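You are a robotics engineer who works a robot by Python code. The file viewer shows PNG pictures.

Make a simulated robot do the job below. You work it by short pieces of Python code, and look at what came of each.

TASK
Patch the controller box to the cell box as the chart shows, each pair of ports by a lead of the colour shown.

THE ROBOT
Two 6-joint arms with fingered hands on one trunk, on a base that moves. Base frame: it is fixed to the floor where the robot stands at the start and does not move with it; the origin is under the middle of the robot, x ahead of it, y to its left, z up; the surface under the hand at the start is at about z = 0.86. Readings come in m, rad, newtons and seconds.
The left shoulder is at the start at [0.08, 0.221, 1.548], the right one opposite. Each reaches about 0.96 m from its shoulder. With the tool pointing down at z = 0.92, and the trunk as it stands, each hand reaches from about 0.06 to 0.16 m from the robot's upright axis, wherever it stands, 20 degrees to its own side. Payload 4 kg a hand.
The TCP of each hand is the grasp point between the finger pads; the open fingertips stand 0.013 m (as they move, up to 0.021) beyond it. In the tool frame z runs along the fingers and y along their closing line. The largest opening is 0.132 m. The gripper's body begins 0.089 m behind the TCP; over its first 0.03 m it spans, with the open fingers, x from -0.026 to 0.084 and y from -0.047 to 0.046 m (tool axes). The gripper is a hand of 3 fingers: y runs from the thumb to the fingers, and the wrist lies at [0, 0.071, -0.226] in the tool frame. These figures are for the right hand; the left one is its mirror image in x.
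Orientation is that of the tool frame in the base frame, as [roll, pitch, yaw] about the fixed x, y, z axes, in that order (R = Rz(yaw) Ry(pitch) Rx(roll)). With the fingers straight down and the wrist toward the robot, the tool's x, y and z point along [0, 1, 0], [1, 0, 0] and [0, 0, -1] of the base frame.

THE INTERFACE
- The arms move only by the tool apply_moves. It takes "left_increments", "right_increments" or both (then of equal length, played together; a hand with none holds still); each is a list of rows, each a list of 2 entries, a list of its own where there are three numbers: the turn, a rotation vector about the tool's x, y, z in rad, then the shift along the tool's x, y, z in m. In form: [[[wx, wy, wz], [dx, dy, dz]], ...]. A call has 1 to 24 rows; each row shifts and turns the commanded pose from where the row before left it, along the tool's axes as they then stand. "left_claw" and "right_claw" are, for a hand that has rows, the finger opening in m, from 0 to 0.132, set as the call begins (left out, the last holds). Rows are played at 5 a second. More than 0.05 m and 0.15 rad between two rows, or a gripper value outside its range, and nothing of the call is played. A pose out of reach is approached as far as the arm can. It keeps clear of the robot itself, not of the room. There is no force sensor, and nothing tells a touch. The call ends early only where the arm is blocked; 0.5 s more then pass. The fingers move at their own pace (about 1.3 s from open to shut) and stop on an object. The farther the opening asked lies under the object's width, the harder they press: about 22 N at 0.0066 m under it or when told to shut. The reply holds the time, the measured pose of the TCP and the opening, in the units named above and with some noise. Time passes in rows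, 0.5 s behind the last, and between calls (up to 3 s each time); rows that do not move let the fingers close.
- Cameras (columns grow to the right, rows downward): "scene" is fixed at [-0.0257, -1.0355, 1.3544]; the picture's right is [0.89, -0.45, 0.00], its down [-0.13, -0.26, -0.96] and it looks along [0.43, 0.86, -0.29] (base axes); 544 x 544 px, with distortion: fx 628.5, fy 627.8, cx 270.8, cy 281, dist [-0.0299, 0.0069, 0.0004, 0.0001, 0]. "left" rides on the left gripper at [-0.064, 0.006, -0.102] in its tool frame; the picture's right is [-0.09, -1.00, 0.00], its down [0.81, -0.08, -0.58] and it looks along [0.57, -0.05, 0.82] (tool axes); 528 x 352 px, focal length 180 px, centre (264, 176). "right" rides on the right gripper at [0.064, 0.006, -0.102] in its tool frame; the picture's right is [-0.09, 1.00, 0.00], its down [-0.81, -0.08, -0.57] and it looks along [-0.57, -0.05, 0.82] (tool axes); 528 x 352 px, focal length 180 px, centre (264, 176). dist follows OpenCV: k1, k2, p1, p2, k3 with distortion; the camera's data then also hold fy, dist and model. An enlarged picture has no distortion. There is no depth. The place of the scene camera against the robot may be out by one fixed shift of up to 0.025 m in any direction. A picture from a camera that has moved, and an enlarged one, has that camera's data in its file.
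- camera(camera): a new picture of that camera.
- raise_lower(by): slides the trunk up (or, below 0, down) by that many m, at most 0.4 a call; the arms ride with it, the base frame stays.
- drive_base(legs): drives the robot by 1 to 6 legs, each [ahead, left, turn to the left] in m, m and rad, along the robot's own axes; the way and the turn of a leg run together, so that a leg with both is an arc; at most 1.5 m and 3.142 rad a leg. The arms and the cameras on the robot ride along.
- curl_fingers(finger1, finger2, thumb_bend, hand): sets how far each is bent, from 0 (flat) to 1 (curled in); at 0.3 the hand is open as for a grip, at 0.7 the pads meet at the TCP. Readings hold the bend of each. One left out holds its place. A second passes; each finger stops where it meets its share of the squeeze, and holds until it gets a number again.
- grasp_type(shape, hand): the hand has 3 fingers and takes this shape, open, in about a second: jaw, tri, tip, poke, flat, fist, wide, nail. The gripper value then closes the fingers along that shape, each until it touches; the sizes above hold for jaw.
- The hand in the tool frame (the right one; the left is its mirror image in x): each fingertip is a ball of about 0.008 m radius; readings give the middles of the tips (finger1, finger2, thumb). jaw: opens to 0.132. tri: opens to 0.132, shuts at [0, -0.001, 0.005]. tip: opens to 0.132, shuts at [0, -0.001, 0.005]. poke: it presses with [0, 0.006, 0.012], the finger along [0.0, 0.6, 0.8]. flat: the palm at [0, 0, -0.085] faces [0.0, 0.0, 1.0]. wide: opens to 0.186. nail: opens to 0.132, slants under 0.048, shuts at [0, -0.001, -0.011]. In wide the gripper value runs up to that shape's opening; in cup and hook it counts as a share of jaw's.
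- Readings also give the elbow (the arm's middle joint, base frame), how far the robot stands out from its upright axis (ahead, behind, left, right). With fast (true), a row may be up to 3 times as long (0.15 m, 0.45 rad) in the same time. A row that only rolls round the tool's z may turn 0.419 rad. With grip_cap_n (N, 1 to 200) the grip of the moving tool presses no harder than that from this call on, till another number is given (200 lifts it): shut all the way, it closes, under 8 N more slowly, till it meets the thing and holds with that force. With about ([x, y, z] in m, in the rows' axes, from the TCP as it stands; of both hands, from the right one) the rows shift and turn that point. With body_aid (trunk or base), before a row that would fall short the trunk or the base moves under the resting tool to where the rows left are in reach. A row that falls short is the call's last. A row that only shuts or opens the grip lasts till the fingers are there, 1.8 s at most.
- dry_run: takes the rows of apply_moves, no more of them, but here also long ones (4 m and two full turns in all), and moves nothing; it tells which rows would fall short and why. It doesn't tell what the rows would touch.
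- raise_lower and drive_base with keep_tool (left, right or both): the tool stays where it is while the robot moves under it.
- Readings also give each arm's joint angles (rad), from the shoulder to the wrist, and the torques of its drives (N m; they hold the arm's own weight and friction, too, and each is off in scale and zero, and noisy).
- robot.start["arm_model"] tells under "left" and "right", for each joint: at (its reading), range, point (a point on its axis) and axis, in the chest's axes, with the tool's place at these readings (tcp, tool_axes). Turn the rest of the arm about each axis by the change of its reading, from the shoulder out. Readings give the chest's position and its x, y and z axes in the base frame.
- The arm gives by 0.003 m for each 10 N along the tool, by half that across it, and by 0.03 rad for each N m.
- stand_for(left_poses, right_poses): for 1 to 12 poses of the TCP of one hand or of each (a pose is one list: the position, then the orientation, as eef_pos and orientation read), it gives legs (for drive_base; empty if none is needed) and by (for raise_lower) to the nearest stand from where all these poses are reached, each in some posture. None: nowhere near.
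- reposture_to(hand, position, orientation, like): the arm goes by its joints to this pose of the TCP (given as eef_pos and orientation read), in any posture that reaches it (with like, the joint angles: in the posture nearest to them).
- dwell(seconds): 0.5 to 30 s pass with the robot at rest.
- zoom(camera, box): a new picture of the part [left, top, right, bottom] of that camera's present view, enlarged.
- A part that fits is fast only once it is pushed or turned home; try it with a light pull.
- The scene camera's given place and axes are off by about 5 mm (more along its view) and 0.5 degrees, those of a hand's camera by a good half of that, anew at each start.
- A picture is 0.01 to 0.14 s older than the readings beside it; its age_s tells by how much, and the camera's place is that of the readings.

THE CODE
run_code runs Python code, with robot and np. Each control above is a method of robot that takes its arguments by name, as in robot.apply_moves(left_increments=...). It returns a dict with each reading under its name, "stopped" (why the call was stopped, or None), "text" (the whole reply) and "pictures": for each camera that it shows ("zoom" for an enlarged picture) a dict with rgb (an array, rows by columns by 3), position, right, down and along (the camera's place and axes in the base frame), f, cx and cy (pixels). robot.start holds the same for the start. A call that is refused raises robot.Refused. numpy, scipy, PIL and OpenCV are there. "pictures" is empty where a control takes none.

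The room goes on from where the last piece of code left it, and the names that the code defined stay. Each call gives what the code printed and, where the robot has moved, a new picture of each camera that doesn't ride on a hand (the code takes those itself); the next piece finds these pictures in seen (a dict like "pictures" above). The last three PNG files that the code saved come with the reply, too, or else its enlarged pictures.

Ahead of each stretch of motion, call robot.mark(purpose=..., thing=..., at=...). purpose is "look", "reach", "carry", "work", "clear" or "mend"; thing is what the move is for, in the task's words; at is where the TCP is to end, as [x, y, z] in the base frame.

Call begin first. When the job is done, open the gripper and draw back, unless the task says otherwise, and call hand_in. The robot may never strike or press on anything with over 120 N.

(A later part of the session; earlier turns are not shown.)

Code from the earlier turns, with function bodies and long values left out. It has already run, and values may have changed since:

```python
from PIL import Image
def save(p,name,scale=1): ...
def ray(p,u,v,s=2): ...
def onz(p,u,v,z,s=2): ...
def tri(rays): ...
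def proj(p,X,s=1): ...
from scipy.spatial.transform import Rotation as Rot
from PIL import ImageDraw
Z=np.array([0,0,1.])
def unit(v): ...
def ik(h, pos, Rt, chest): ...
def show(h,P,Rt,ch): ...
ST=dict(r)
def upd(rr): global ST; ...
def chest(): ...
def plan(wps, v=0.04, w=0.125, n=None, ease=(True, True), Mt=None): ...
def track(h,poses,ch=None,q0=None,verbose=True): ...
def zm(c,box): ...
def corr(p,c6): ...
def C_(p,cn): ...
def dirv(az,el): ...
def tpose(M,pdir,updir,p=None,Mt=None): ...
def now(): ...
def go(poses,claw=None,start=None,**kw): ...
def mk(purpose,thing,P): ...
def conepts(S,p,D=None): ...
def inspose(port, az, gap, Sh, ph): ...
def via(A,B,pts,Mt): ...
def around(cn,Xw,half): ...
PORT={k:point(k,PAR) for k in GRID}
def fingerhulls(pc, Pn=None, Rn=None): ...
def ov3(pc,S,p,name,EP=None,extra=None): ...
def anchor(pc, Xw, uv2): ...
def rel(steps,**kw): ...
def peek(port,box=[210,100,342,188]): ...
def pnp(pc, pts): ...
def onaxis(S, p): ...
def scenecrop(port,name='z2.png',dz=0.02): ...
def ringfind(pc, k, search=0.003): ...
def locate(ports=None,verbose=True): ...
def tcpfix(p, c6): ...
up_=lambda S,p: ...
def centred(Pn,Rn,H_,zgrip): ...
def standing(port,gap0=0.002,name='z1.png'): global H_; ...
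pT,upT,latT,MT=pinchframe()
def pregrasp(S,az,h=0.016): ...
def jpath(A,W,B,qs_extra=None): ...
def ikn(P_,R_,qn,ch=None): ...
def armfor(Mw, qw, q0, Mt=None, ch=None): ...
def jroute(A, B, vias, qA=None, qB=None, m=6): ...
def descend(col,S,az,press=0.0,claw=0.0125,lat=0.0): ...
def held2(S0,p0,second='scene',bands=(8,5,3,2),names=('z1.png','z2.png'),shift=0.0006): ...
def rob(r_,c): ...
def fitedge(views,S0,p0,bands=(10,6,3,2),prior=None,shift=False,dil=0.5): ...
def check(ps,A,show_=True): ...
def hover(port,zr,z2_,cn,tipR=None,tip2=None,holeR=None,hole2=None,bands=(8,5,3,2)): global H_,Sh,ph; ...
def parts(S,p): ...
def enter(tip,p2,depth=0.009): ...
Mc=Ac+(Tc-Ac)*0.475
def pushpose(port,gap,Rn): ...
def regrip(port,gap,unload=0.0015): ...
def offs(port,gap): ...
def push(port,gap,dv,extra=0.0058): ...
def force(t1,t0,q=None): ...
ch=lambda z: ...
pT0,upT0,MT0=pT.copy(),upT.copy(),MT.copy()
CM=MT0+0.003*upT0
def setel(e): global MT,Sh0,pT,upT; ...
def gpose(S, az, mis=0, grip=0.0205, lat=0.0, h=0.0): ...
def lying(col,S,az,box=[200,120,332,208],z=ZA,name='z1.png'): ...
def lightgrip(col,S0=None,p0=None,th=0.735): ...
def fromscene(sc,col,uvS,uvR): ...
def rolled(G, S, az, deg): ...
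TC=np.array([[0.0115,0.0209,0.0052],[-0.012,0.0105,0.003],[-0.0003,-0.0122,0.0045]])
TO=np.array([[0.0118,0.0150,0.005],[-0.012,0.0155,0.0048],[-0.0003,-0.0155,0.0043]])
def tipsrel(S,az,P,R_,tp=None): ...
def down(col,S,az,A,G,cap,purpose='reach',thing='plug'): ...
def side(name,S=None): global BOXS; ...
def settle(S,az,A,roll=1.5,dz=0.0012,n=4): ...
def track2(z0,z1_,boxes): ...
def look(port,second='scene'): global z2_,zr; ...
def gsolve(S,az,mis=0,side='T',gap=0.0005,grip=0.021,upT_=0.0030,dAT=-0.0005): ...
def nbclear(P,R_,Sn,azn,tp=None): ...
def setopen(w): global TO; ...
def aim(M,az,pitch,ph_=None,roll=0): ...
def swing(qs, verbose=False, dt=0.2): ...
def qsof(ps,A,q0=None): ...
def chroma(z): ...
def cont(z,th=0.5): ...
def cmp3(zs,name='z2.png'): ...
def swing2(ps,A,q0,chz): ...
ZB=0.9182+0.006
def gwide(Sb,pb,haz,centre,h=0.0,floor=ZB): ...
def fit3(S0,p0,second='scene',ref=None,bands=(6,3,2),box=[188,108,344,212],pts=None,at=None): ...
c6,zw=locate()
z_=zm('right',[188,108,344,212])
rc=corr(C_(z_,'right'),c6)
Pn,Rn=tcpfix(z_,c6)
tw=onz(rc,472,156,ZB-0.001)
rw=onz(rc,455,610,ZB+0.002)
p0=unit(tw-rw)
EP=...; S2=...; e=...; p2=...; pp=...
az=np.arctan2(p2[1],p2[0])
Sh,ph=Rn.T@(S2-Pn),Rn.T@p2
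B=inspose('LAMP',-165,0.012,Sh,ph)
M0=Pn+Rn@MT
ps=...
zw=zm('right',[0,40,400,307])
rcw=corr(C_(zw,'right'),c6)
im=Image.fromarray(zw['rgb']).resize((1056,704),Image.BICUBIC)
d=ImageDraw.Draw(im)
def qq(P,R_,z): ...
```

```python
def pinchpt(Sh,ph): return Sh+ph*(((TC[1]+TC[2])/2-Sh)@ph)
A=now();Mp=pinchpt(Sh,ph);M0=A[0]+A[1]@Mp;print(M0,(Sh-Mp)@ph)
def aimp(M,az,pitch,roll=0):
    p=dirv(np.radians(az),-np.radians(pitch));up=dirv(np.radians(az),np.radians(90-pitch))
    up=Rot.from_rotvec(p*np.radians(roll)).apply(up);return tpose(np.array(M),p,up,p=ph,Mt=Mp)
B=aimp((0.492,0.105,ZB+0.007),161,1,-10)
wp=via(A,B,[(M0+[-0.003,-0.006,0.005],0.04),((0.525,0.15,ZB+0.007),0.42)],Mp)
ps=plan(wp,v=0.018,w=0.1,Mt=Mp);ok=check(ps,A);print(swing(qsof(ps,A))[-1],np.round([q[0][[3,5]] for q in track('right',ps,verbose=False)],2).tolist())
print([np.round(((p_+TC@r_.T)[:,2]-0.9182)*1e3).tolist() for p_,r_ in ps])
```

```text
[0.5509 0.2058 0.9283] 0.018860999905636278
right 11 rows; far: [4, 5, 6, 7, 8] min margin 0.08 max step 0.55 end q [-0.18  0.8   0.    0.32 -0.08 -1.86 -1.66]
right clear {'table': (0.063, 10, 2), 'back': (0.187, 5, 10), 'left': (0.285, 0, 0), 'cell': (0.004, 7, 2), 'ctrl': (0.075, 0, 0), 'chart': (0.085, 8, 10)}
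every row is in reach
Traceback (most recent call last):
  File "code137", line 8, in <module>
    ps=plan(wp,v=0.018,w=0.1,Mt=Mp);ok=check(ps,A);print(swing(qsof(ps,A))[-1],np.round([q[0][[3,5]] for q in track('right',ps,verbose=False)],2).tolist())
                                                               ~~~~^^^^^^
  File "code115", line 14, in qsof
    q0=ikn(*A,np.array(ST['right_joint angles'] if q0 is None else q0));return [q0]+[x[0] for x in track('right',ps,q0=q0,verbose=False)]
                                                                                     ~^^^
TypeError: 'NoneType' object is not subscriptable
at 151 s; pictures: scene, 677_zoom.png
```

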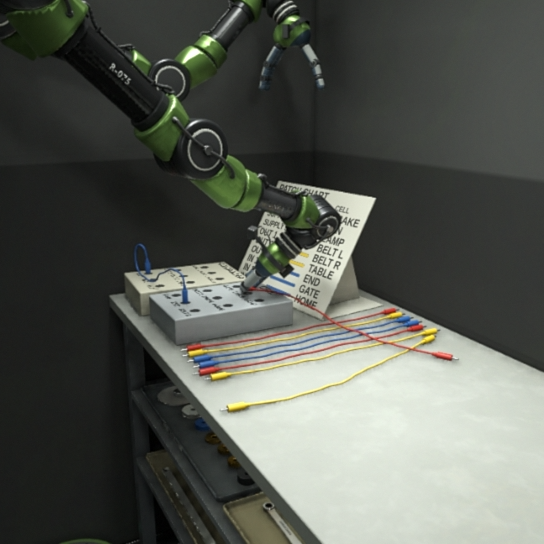

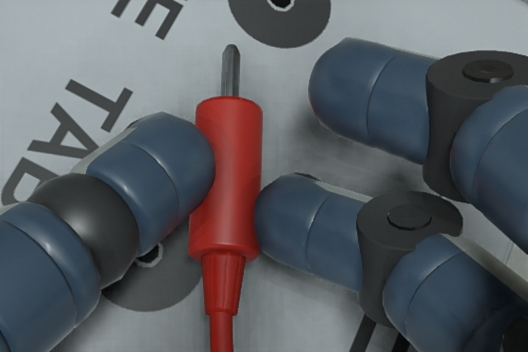

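```python
c6,zw=locate();A=tcpfix(zw,c6);M0=A[0]+A[1]@Mp;print(M0)
B=aimp((0.478,0.105,ZB+0.007),160,1,-10)
wp=via(A,B,[(M0+[-0.004,-0.006,0.005],0.04),((0.512,0.15,ZB+0.007),0.42)],Mp)
ps=plan(wp,v=0.018,w=0.1,Mt=Mp);ok=check(ps,A);res=track('right',ps,verbose=False)
print([np.round(q[0][[3,5]],2).tolist() if q else None for q in res]);print([np.round(((p_+TC@r_.T)[:,2]-0.9182)*1e3).tolist() for p_,r_ in ps])
if ok and all(res) and min(q[1] for q in res)>0.02:
    print(swing(qsof(ps,A))[-1]);mk('mend','red plug on the cell box',B[0]);go(ps,start=A)
    zr=zm('right',[188,108,344,212]);save(zr,'z1.png',2);zs_=around('scene',[0.478,0.105,0.93],45.5);save(zs_,'z2.png',2)
```

```text
ports ['BELT L', 'BRAKE', 'HOME', 'GATE', 'SUPPLY 3'] [ 0.0006  0.0016  0.0026 -0.0009  0.0008  0.0009] res 0.7
[0.5526 0.2054 0.9256]
right 11 rows; far: [] min margin -0.01 max step 0.11 end q [-0.18  0.65  0.    0.6  -0.07 -1.99 -1.65]
right clear {'table': (0.063, 10, 2), 'back': (0.197, 0, 10), 'left': (0.286, 0, 0), 'cell': (0.004, 7, 2), 'ctrl': (0.074, 0, 0), 'chart': (0.088, 0, 10)}
right hand would fall short: row 5 (row 5: joint 5 at its end (1 is at the shoulder); short by 0.01 m and 0.052 rad; another posture of the arm reaches the last pose; with body_aid the robot looks for a place from which the rows are in reach)
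[[0.43, -1.89], [0.46, -1.92], [0.49, -1.96], [0.53, -1.99], [0.56, -2.01], [0.56, -2.01], [0.57, -2.01], [0.57, -2.01], [0.59, -2.0], [0.59, -2.0], [0.6, -1.99]]
[[33.0, 15.0, 15.0], [35.0, 16.0, 17.0], [35.0, 17.0, 17.0], [36.0, 17.0, 17.0], [36.0, 17.0, 16.0], [37.0, 17.0, 16.0], [37.0, 18.0, 16.0], [37.0, 18.0, 16.0], [38.0, 18.0, 15.0], [38.0, 18.0, 15.0], [38.0, 19.0, 15.0]]
at 151 s; pictures: scene, 680_zoom.png
```

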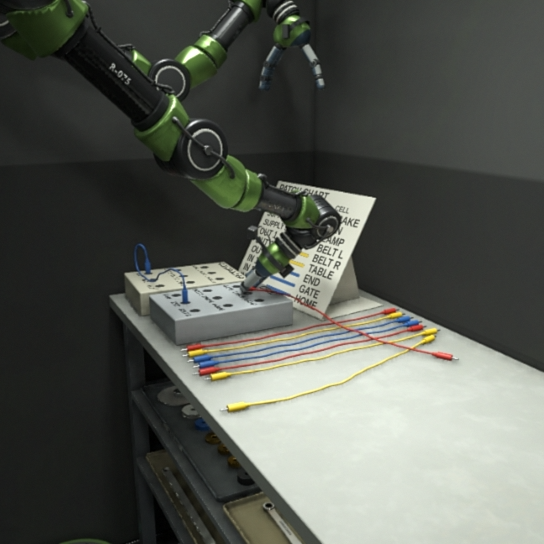

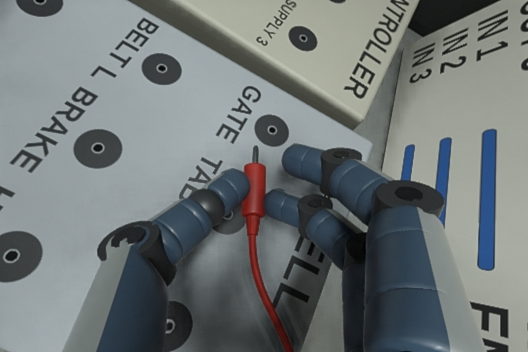

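```python
B=aimp((0.488,0.105,ZB+0.007),160,1,-14)
wp=[A,aimp((0.549,0.197,ZB+0.007),116,3,-3),aimp((0.526,0.152,ZB+0.008),133,2,-12),B]
ps=plan(wp,v=0.018,w=0.1,Mt=Mp);ok=check(ps,A);res=track('right',ps,verbose=False)
print([np.round(q[0][[3,5]],2).tolist() if q else None for q in res]);print([np.round(((p_+TC@r_.T)[:,2]-0.9182)*1e3).tolist() for p_,r_ in ps])
if ok and all(res) and min(q[1] for q in res)>0.02:
    print(swing(qsof(ps,A))[-1]);mk('mend','red plug on the cell box',B[0]);go(ps,start=A)
    zr=zm('right',[188,108,344,212]);save(zr,'z1.png',2);zs_=around('scene',[0.488,0.105,0.93],45.5);save(zs_,'z2.png',2)
```

```text
right 11 rows; far: [] min margin 0.06 max step 0.11 end q [-0.16  0.68  0.    0.55 -0.04 -1.93 -1.69]
right clear {'table': (0.062, 10, 2), 'back': (0.199, 0, 10), 'left': (0.285, 0, 0), 'cell': (0.003, 8, 2), 'ctrl': (0.073, 0, 0), 'chart': (0.089, 0, 10)}
every row is in reach
[[0.45, -1.88], [0.54, -1.91], [0.57, -1.93], [0.61, -1.94], [0.65, -1.95], [0.63, -1.95], [0.59, -1.95], [0.56, -1.94], [0.55, -1.93], [0.55, -1.93], [0.55, -1.93]]
[[32.0, 14.0, 14.0], [36.0, 17.0, 16.0], [37.0, 18.0, 16.0], [38.0, 19.0, 16.0], [39.0, 20.0, 16.0], [39.0, 20.0, 15.0], [39.0, 20.0, 15.0], [39.0, 20.0, 15.0], [39.0, 20.0, 15.0], [39.0, 19.0, 14.0], [39.0, 19.0, 14.0]]
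[ 0.0214 -0.0345  0.0464]
t 154.1 err [-1.1436  2.3113  0.0158] mm [ 0.002  -0.0059  0.0015] w 0.0209 cz 1.519
at 154 s; pictures: scene, z1.png, z2.png
```

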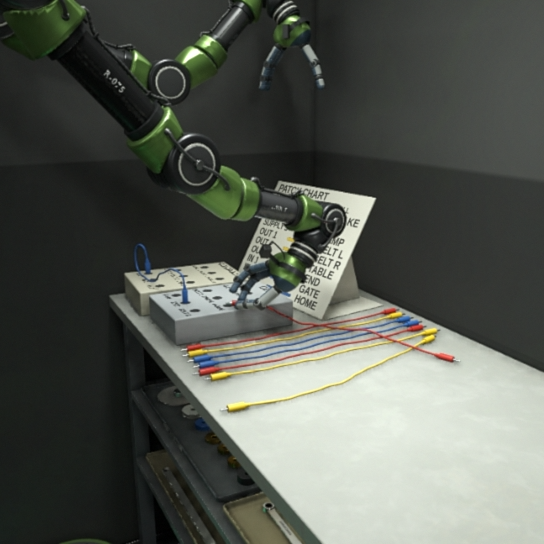

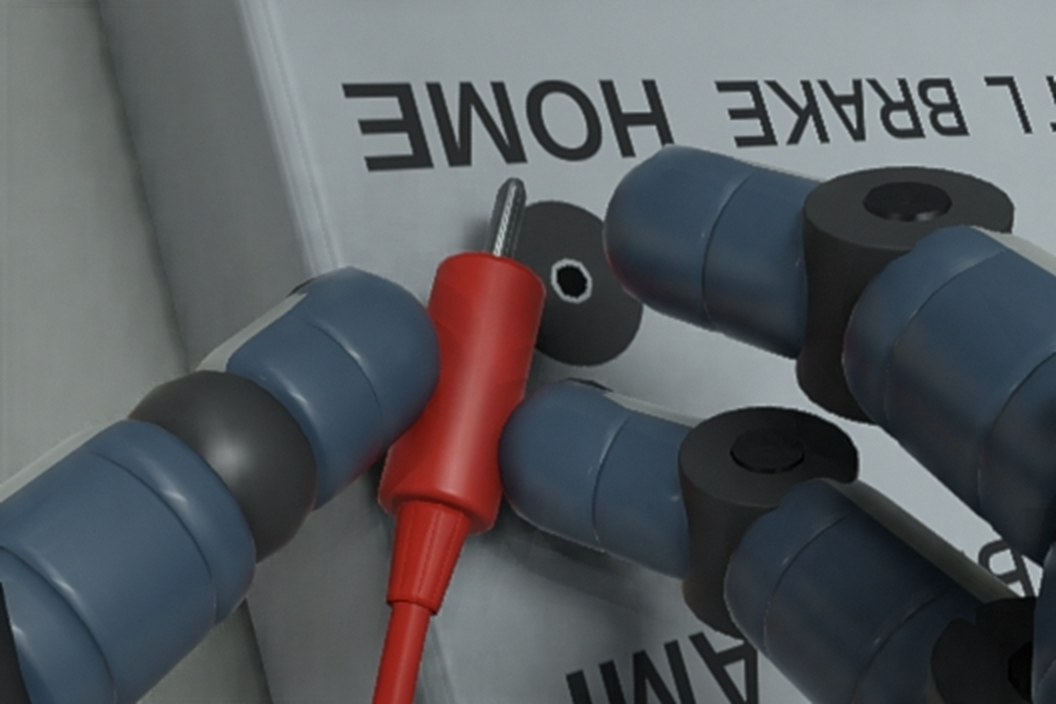

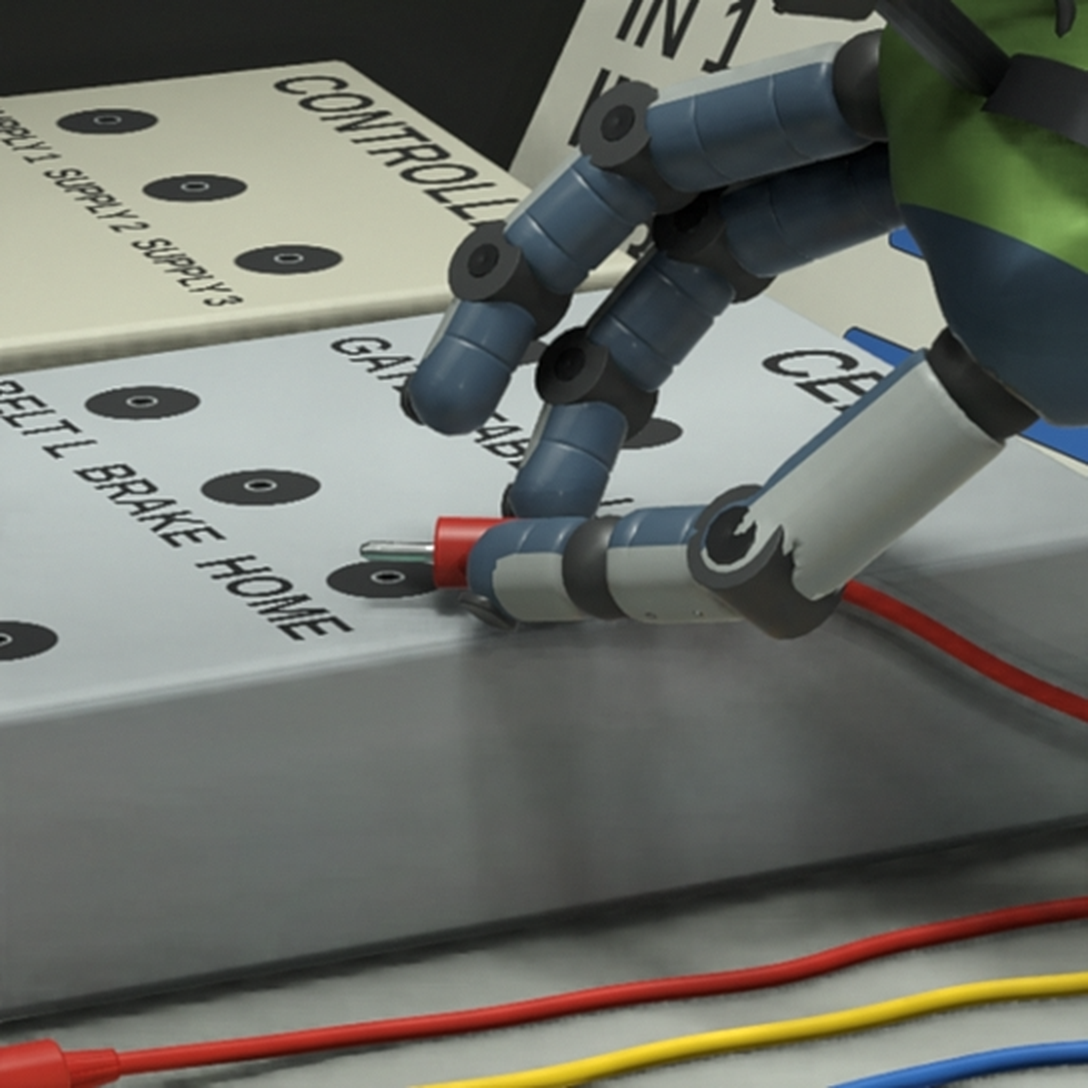

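```python
z_=zm('right',[188,108,344,212]);c6,zw=locate();rc=corr(C_(z_,'right'),c6);Pn,Rn=tcpfix(z_,c6)
sc=C_(zs_,'scene');sc=anchor(sc,PORT['BRAKE'],ringfind(sc,'BRAKE',0.004)[0])
tw,er=tri([ray(rc,515,178),ray(sc,360,548)]);print(tw,er);rw=onz(rc,411,607,tw[2]+0.001);p0=unit(tw-rw)
S2,p2,EP,e,sh,pp=fitedge([(rc,fingerhulls(rc,Pn,Rn),1),(sc,fingerhulls(sc,Pn,Rn),1)],tw-p0*0.0141,p0,bands=(6,3,2),prior=lambda S,p:(S+p*0.0141-tw)/0.0003)
ov3(pp[0],S2,p2,'z1.png',EP[0]);ov3(pp[1],S2,p2,'z2.png',EP[1]);az=np.arctan2(p2[1],p2[0])
Sh,ph=Rn.T@(S2-Pn),Rn.T@p2;Mp=pinchpt(Sh,ph)
def depth(Sh,ph,tp=TC):
    c=unit(tp[1]-tp[2]);n=unit(np.cross(ph,c));n*=np.sign(n@upT0);return float((tp[2]-Sh)@n*1e3),float((Sh-(tp[1]+tp[2])/2)@ph*1e3),float(np.degrees(np.arccos(ph[2])))
print(S2,np.degrees(az),np.degrees(np.arcsin(p2[2])),e,'pinch pt',Pn+Rn@Mp,'tips',Pn+TC@Rn.T,'d,grip,angle',depth(Sh,ph))
print('edge',[onz(rc,u,v,0.9175)[:2] for u,v in[(262,20),(330,230),(445,640)]],[onz(sc,u,v,0.9175)[:2] for u,v in[(100,712),(400,660)]])
```

```text
ports ['END', 'BELT R', 'LAMP'] [-0.0011  0.0011  0.0013 -0.0005 -0.0003  0.0011] res 0.6
[0.4601 0.1226 0.9285] [np.float64(6.322049548434361e-05), np.float64(6.322049548433609e-05)]
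[0.472  0.1159 0.9279] 149.33891922175826 0.37888392297019224 0.34861724828533913 pinch pt [0.4878 0.1066 0.9278] tips [[0.478  0.1209 0.9546]
 [0.4946 0.1166 0.9354]
 [0.4806 0.0959 0.93  ]] d,grip,angle (4.882726075651813, 18.340210222493127, 35.15223896781099)
edge [array([0.4338, 0.102 ]), array([0.4603, 0.1034]), array([0.5088, 0.1041])] [array([0.3994, 0.0916]), array([0.455 , 0.0932])]
at 154 s; pictures: z1.png, z2.png
```

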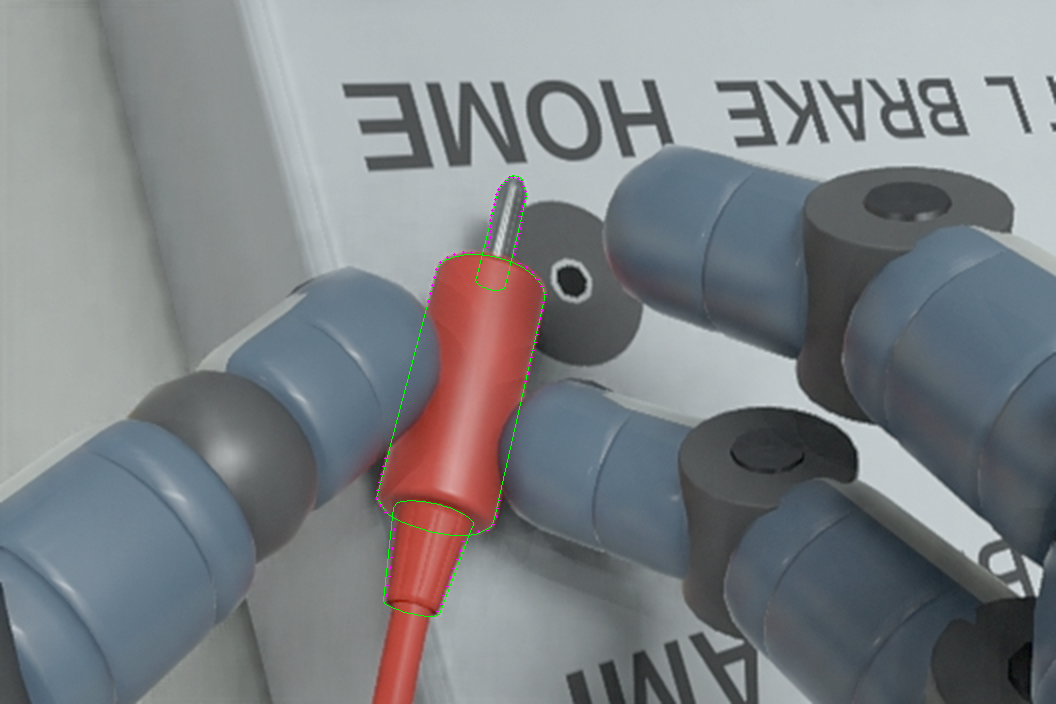

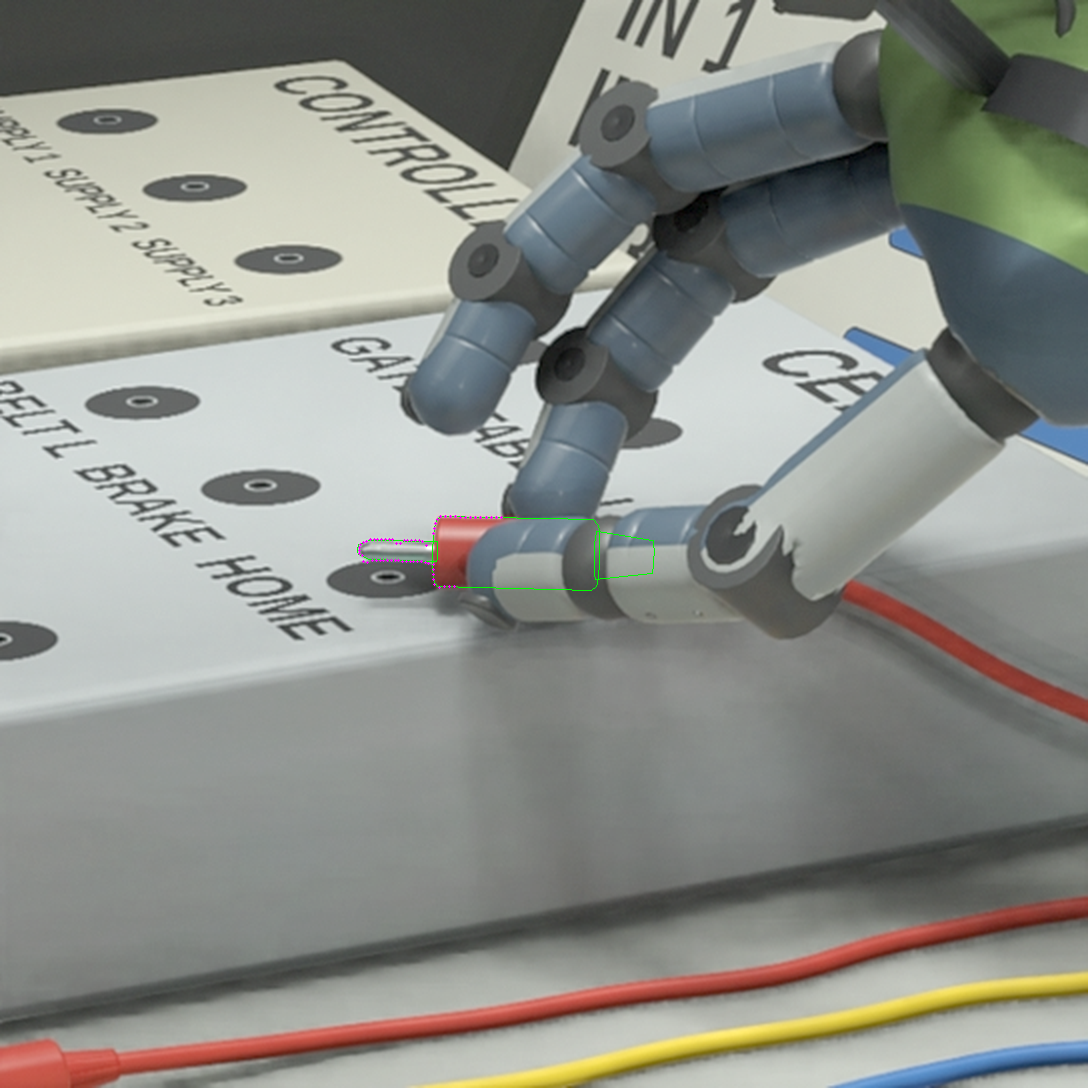

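```python
A=(Pn,Rn);t0=ST['right_joint torques'];dv=np.array([0,-0.0034,0])
mk('mend','red plug, deeper pinch at the box edge',Pn+dv-Z*0.0085)
ps=[(Pn+dv-Z*0.002,Rn),(Pn+dv-Z*0.0045,Rn)];go(ps,start=A)
go([(Pn+dv-Z*z,Rn) for z in(0.007,0.0095,0.0115)],start=ps[-1],grip_cap_n=3);print(force(ST['right_joint torques'],t0),ST['right_fingertips'])
def edgefit(S0,p0,ref='BRAKE'):
    global Sh,ph,Mp
    z_=zm('right',[188,108,344,212]);c6,zw=locate(verbose=False);rc=corr(C_(z_,'right'),c6);Pn,Rn=tcpfix(z_,c6)
    sc=C_(around('scene',S0,45.5),'scene');sc=anchor(sc,PORT[ref],ringfind(sc,ref,0.004)[0])
    S2,p2,EP,e,sh,pp=fitedge([(rc,fingerhulls(rc,Pn,Rn),1),(sc,fingerhulls(sc,Pn,Rn),1)],S0,p0,bands=(12,8,5,3,2))
    ov3(pp[0],S2,p2,'z1.png',EP[0]);ov3(pp[1],S2,p2,'z2.png',EP[1])
    Sh,ph=Rn.T@(S2-Pn),Rn.T@p2;Mp=pinchpt(Sh,ph)
    print(S2,'az %.1f tilt %.1f fit %.2f'%(np.degrees(np.arctan2(p2[1],p2[0])),np.degrees(np.arcsin(p2[2])),e),'tips',(Pn+TC@Rn.T)[1:],'d,grip,angle',depth(Sh,ph));return S2,p2,(Pn,Rn)
S2,p2,A=edgefit(np.array([S2[0],S2[1]-0.0034,ZB]),p2)
```

```text
t 155.1 err [-1.9154 -0.8965  4.4286] mm [0.003  0.0066 0.0027] w 0.0184 cz 1.519
t 156.4 err [-2.3154 -1.9965  7.6286] mm [0.0048 0.0135 0.0044] w 0.0143 cz 1.5198
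[  6.4783   5.9097 -18.3186] [[0.0125, 0.0221, 0.0048], [-0.012, 0.0123, 0.0039], [0.0003, -0.0056, 0.0051]]
[0.4697 0.1143 0.9233] az 153.5 tilt 0.2 fit 0.34 tips [[0.493  0.1109 0.9295]
 [0.4789 0.0901 0.9242]] d,grip,angle (4.5455044692720605, 20.615791216260604, 35.23345036903756)
at 157 s; pictures: scene, z1.png, z2.png
```

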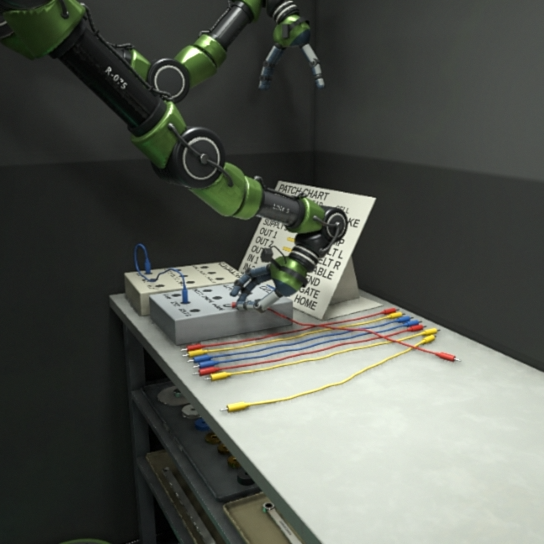

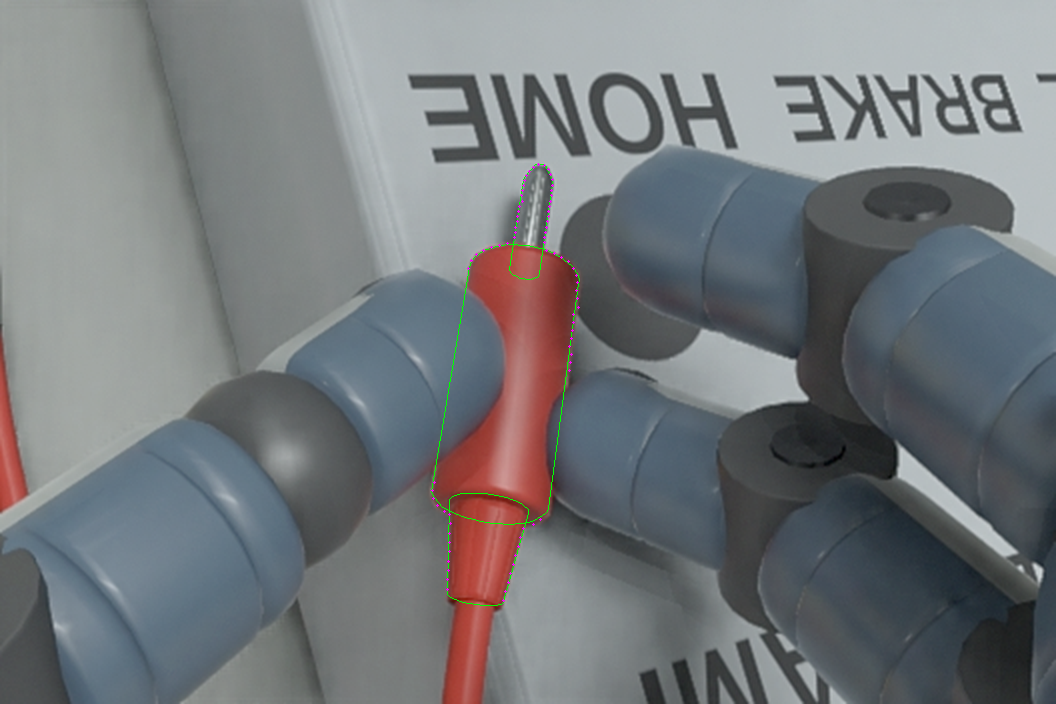

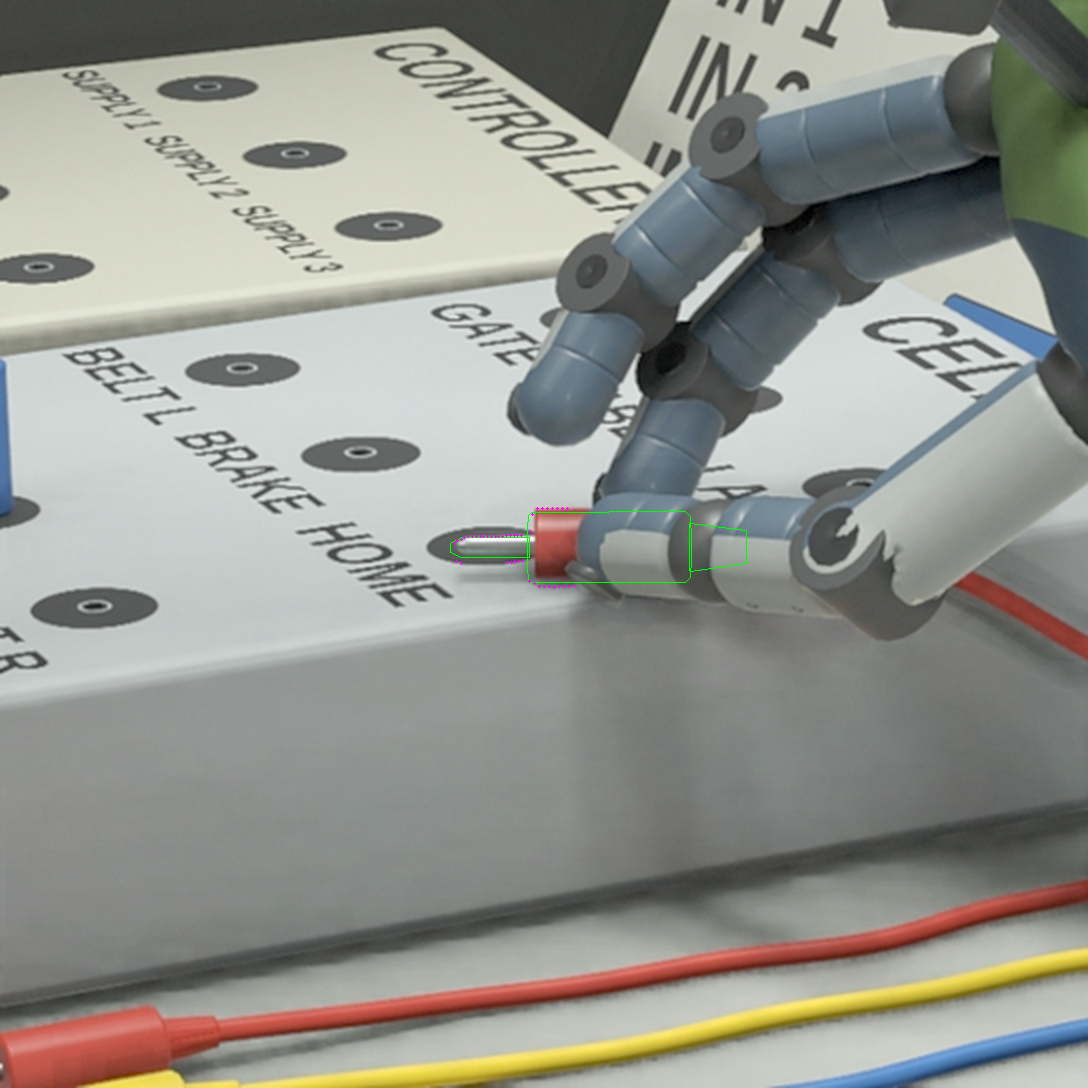

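```python
r=upd(robot.curl_fingers(finger2=0.661,thumb_bend=0.693,hand='right'));print(r['time'],r['right_fingertips'],r['right_bend'],force(ST['right_joint torques'],t0))
S2,p2,A=edgefit(S2,p2);tp=np.array(ST['right_fingertips']);print(depth(Sh,ph,tp),(A[0]+tp@A[1].T)[1:])
```

```text
158.4 [[0.0125, 0.0221, 0.0048], [-0.013, 0.0177, 0.0068], [0.0004, -0.005, 0.0033]] [0.62, 0.63, 0.7] [  3.8124   3.3069 -10.898 ]
[0.4716 0.1152 0.923 ] az 148.2 tilt -8.9 fit 0.68 tips [[0.4941 0.1121 0.9271]
 [0.48   0.0914 0.9218]] d,grip,angle (-0.957322397314068, 20.27212382736879, 25.411008968777423)
(1.5677103538652473, 17.8622523330983, 25.411008968777423) [[0.4938 0.1202 0.9282]
 [0.4817 0.0965 0.9267]]
at 158 s; pictures: scene, z1.png, z2.png
```

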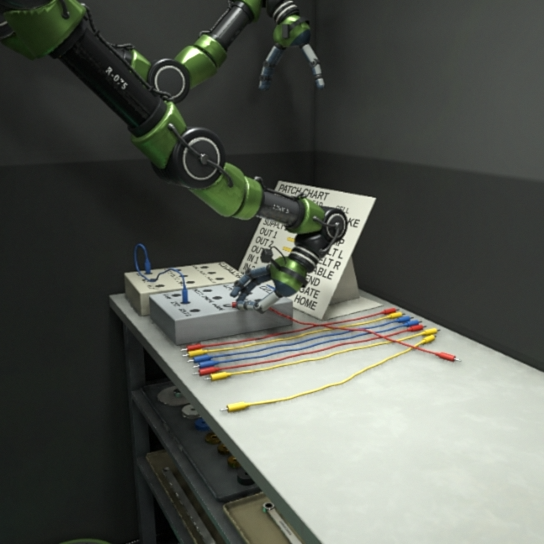

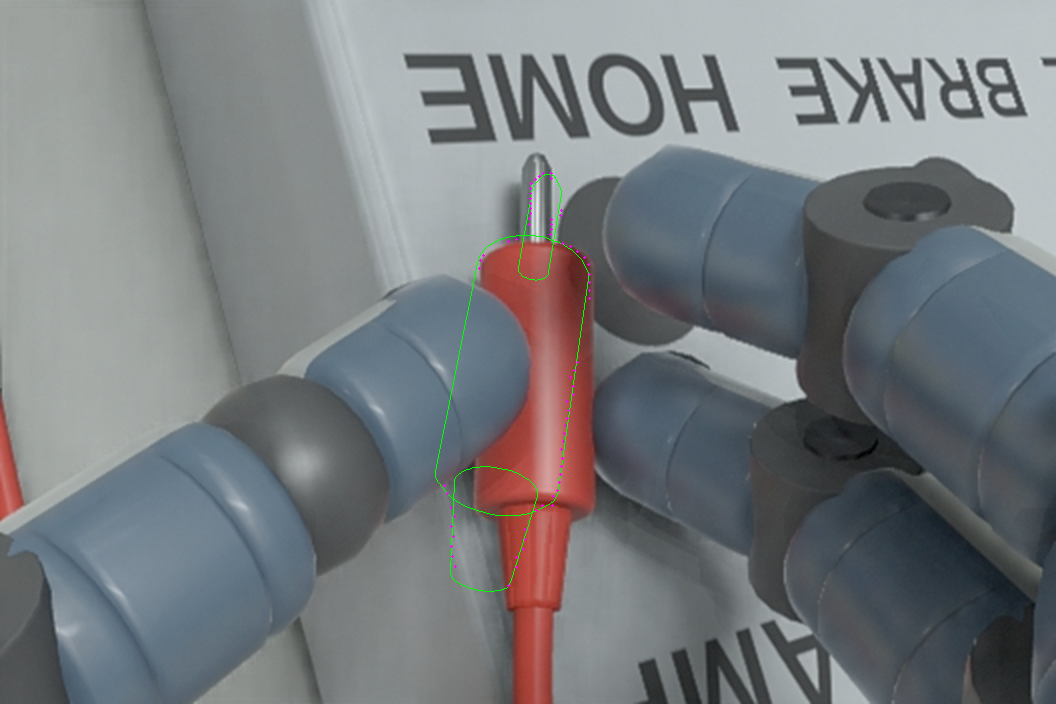

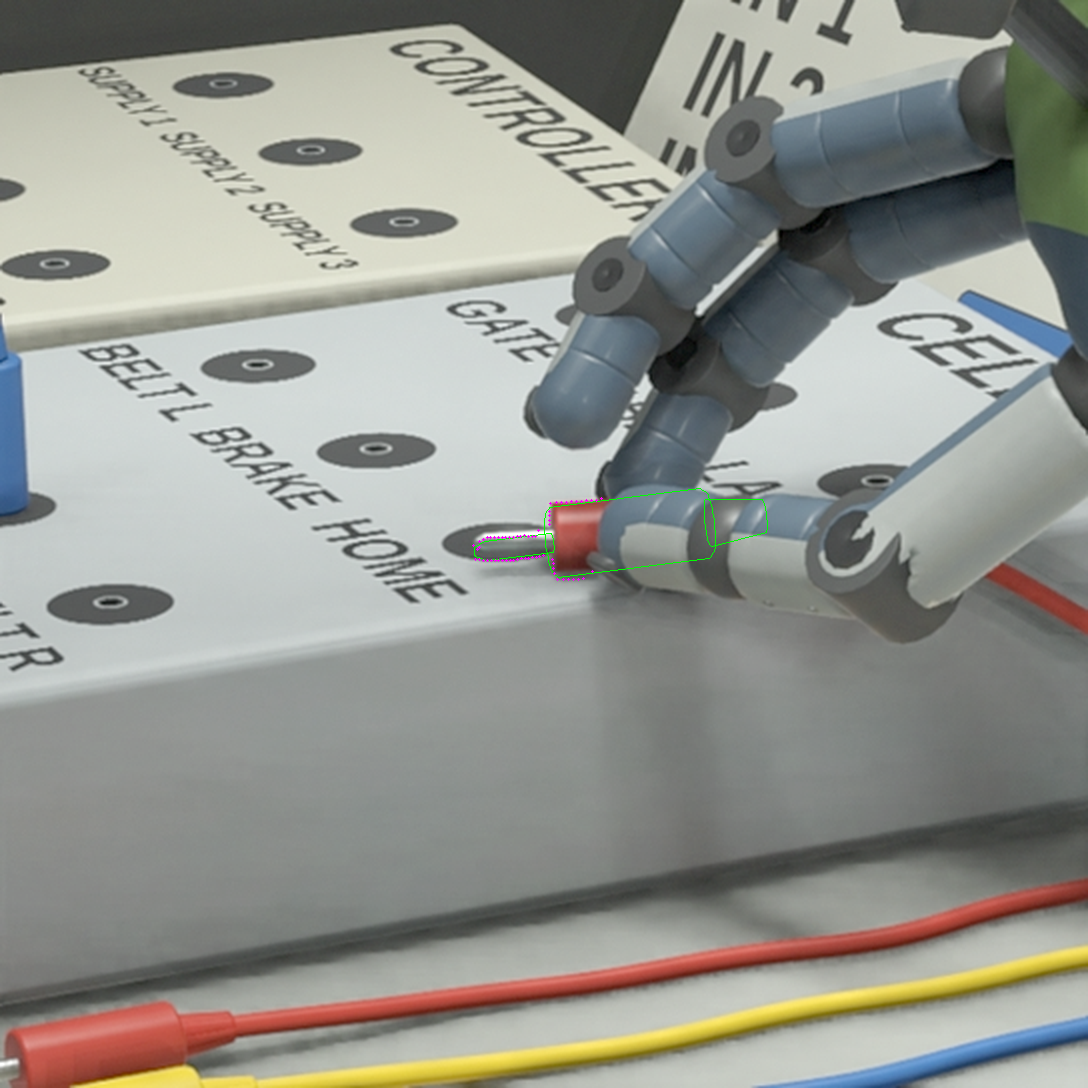

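```python
rel([[0,0,0.003],[0,-0.001,0.0035]]);print(force(ST['right_joint torques'],t0))
zr=zm('right',[188,108,344,212]);save(zr,'z1.png',2);zs_=around('scene',[0.48,0.11,0.925],45.5);save(zs_,'z2.png',2)
```

```text
t 159.5 None moved [0.0277 0.3567 2.3176] asked [ 0.  -1.   6.5] [[0.0125, 0.0221, 0.0048], [-0.0128, 0.0188, 0.0077], [-0.0001, -0.008, 0.0049]] [0.62, 0.62, 0.7] [1.34, 17.35, -1.26, 5.78, 0.11, -0.36, 0.0]
[ 0.2957  0.2944 -0.9755]
at 159 s; pictures: scene, z1.png, z2.png
```

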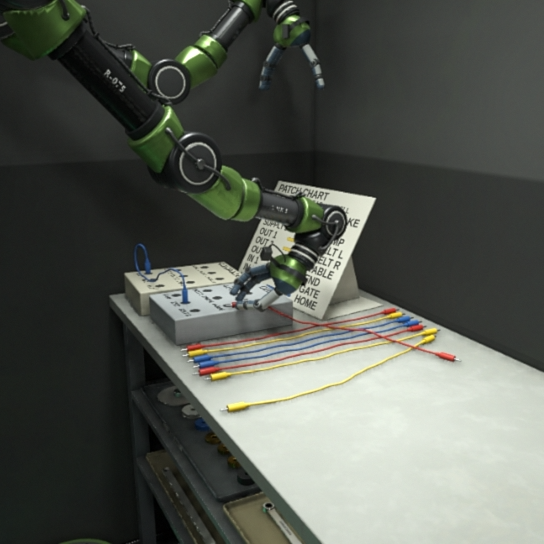

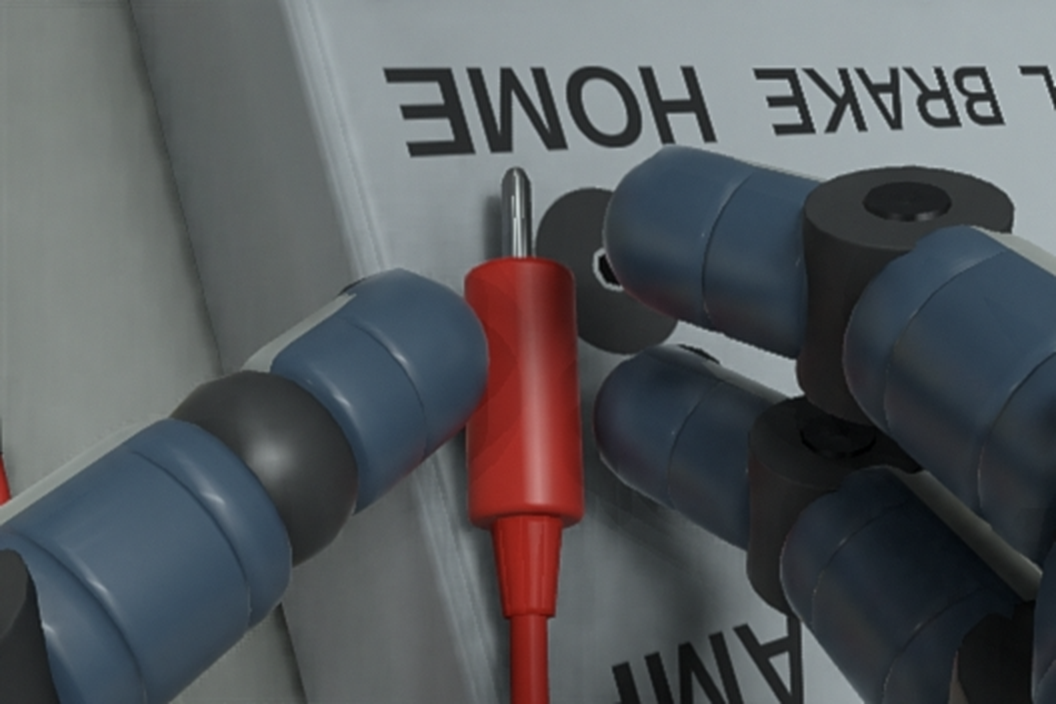

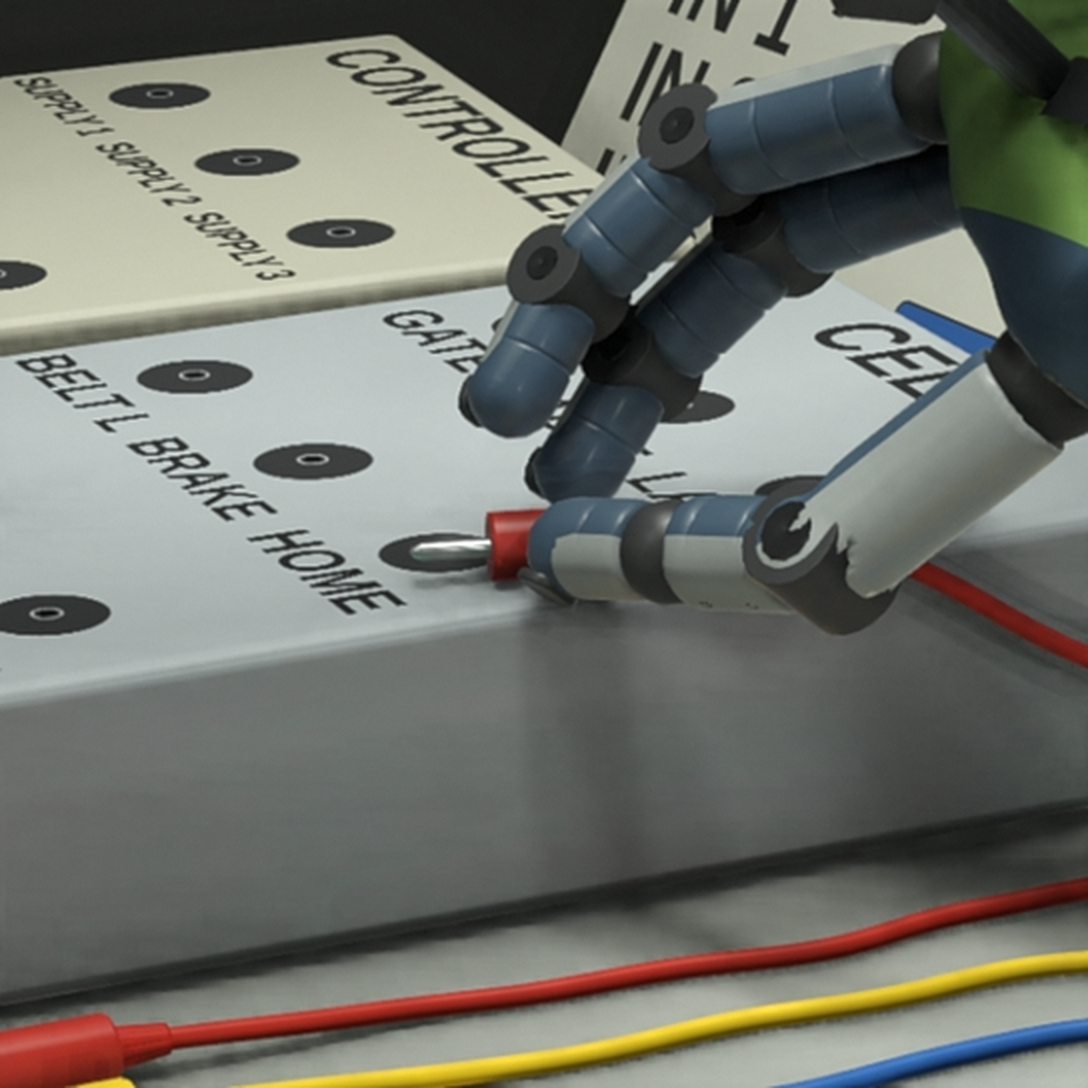

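```python
S2,p2,A=fit3(None,None,ref='BRAKE',at=np.array([0.48,0.11,0.925]),pts=[(516,167),(411,550),(529,613),(700,545)],bands=(6,3,2)) if False else (None,None,None)
c6,zw=locate();z_=zm('right',[188,108,344,212]);rc=corr(C_(z_,'right'),c6);A=tcpfix(z_,c6)
tw=onz(rc,516,167,ZB);rw=onz(rc,529,613,ZB);p0=unit(tw-rw)
S2,p2,EP,e,sh,pp=fitedge([(rc,fingerhulls(rc,*A),1)],tw-p0*0.0141,p0,bands=(6,3,2),prior=lambda S,p:np.array([(S[2]-ZB)/0.0001,p[2]/0.01]))
ov3(pp[0],S2,p2,'z1.png',EP[0]);az=np.arctan2(p2[1],p2[0]);tp=np.array(ST['right_fingertips'])
print(S2,np.degrees(az),p2[2],e,tipsrel(S2,az,*A,tp).tolist(),'pinch',S2-p2*0.021,'tips',(A[0]+tp@A[1].T)[1:])
print('edge in',[onz(rc,u,v,0.9182)[:2] for u,v in[(322,30),(388,255),(500,660)]],'out',[onz(rc,u,v,0.9165)[:2] for u,v in[(290,30),(350,262),(465,660)]],ST['right_joint angles'])
```

```text
ports ['END', 'BELT R', 'LAMP'] [ 0.0001  0.0006  0.0008 -0.0004 -0.      0.0007] res 0.3
[0.4717 0.1157 0.9242] 164.07321550117402 -0.004278203505156327 0.30977214048584834 [[5.0, -3.7, 27.5], [19.1, -12.6, 8.0], [14.0, 16.4, 3.5]] pinch [0.4919 0.1099 0.9243] tips [[0.4935 0.1225 0.9321]
 [0.4807 0.096  0.9277]]
edge in [array([0.4377, 0.1031]), array([0.4654, 0.1036]), array([0.512 , 0.1038])] out [array([0.4367, 0.1   ]), array([0.4652, 0.0997]), array([0.511 , 0.1006])] [-0.162, 0.639, 0.0, 0.628, -0.035, -1.96, -1.695]
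at 159 s; pictures: z1.png
```

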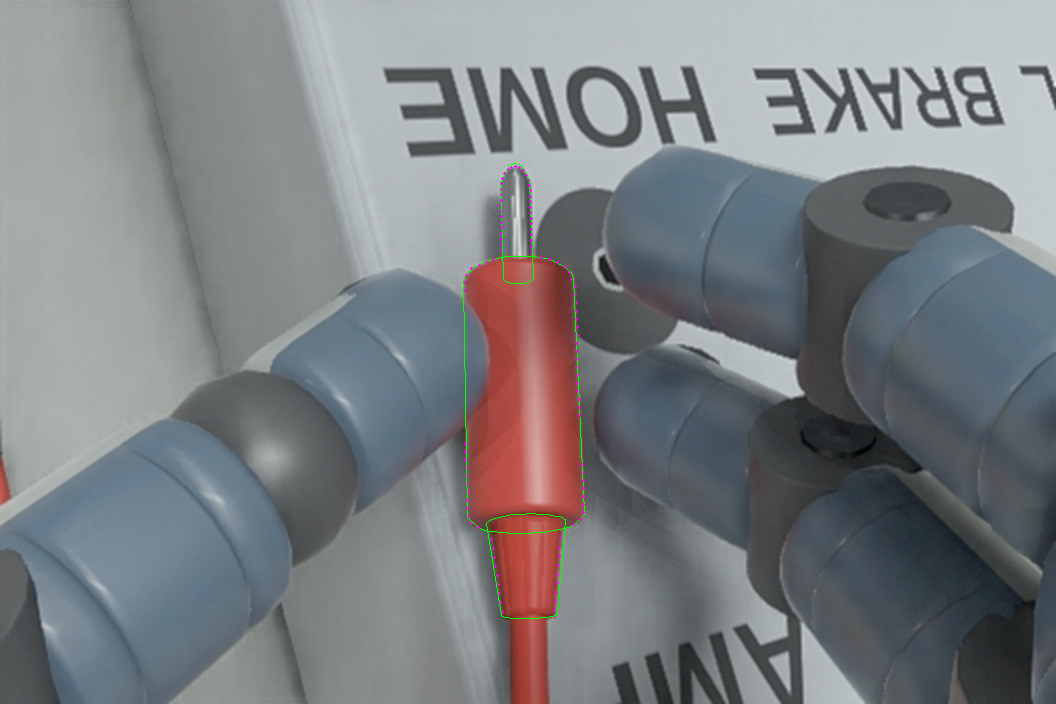

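```python
Pn,Rn=A;Mw=np.array([0.4915,0.1034,ZB]);G=(Mw-Rn@((TC[1]+TC[2])/2),Rn);G=(G[0]+Z*(ZB+0.0024-(G[0]+Rn@TC[1])[2]),Rn)
setopen(0.018);print('move',(G[0]-Pn)*1e3,'closed',(G[0]+TC@Rn.T)[1:],'open',(G[0]+TO@Rn.T)[1:],tipsrel(S2,az,*G).tolist(),show('right',*G,chest()).split('|')[0])
```

```text
move [ 4.2185  0.6747 -4.2954] closed [[0.4985 0.1137 0.9266]
 [0.4845 0.0931 0.9213]] open [[0.4988 0.1207 0.9294]
 [0.4835 0.0884 0.9185]] [[9.3, -1.8, 20.1], [24.7, -12.2, 5.2], [18.8, 23.0, -5.7]] [-0.16  0.75  0.38 -0.04 -1.83 -1.69] m=0.18
at 159 s; pictures: none, as the robot has not moved
```

```python
import inspect
sc_=robot.camera(camera='scene')['pictures']['scene']
zs=zm('scene',[120,130,420,430]);save(zs,'z1.png',2)
zr=zm('right',[188,108,344,212]);save(zr,'z2.png',2)
zl=robot.camera(camera='left')['pictures']['left'];save(zl,'z3.png',2)
print(A,G,S2,np.degrees(az))
print(ST['right_fingertips'],ST['right_bend'],ST['right_joint angles'],ST['right_joint torques'])
print(TO,TC,Mp,pT,upT,MT,CM,Mc)
```

```text
(array([0.4854, 0.1001, 0.9347]), array([[-0.7318,  0.1994, -0.6514],
       [-0.2326,  0.8254,  0.5142],
       [ 0.6404,  0.5279, -0.5578]])) (array([0.4896, 0.1007, 0.9304]), array([[-0.7318,  0.1994, -0.6514],
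       [-0.2326,  0.8254,  0.5142],
       [ 0.6404,  0.5279, -0.5578]])) [0.4717 0.1157 0.9242] 164.07321550117402
[[0.0125, 0.0221, 0.0048], [-0.0128, 0.0188, 0.0077], [-0.0001, -0.008, 0.0049]] [0.62, 0.62, 0.7] [-0.162, 0.639, 0.0, 0.628, -0.035, -1.96, -1.695] [1.34, 17.35, -1.26, 5.78, 0.11, -0.36, 0.0]
[[ 0.0118  0.0173  0.005 ]
 [-0.012   0.0178  0.0048]
 [-0.0003 -0.0178  0.0043]] [[ 0.0115  0.0209  0.0052]
 [-0.012   0.0105  0.003 ]
 [-0.0003 -0.0122  0.0045]] [-0.0069  0.0028  0.0034] [0.5844 0.2678 0.766 ] [ 0.7044  0.3013 -0.6427] [-0.0081  0.      0.0055] [-0.006   0.0009  0.0036] [-0.0061  0.001   0.0038]
at 159 s; pictures: z1.png, z2.png, z3.png
```

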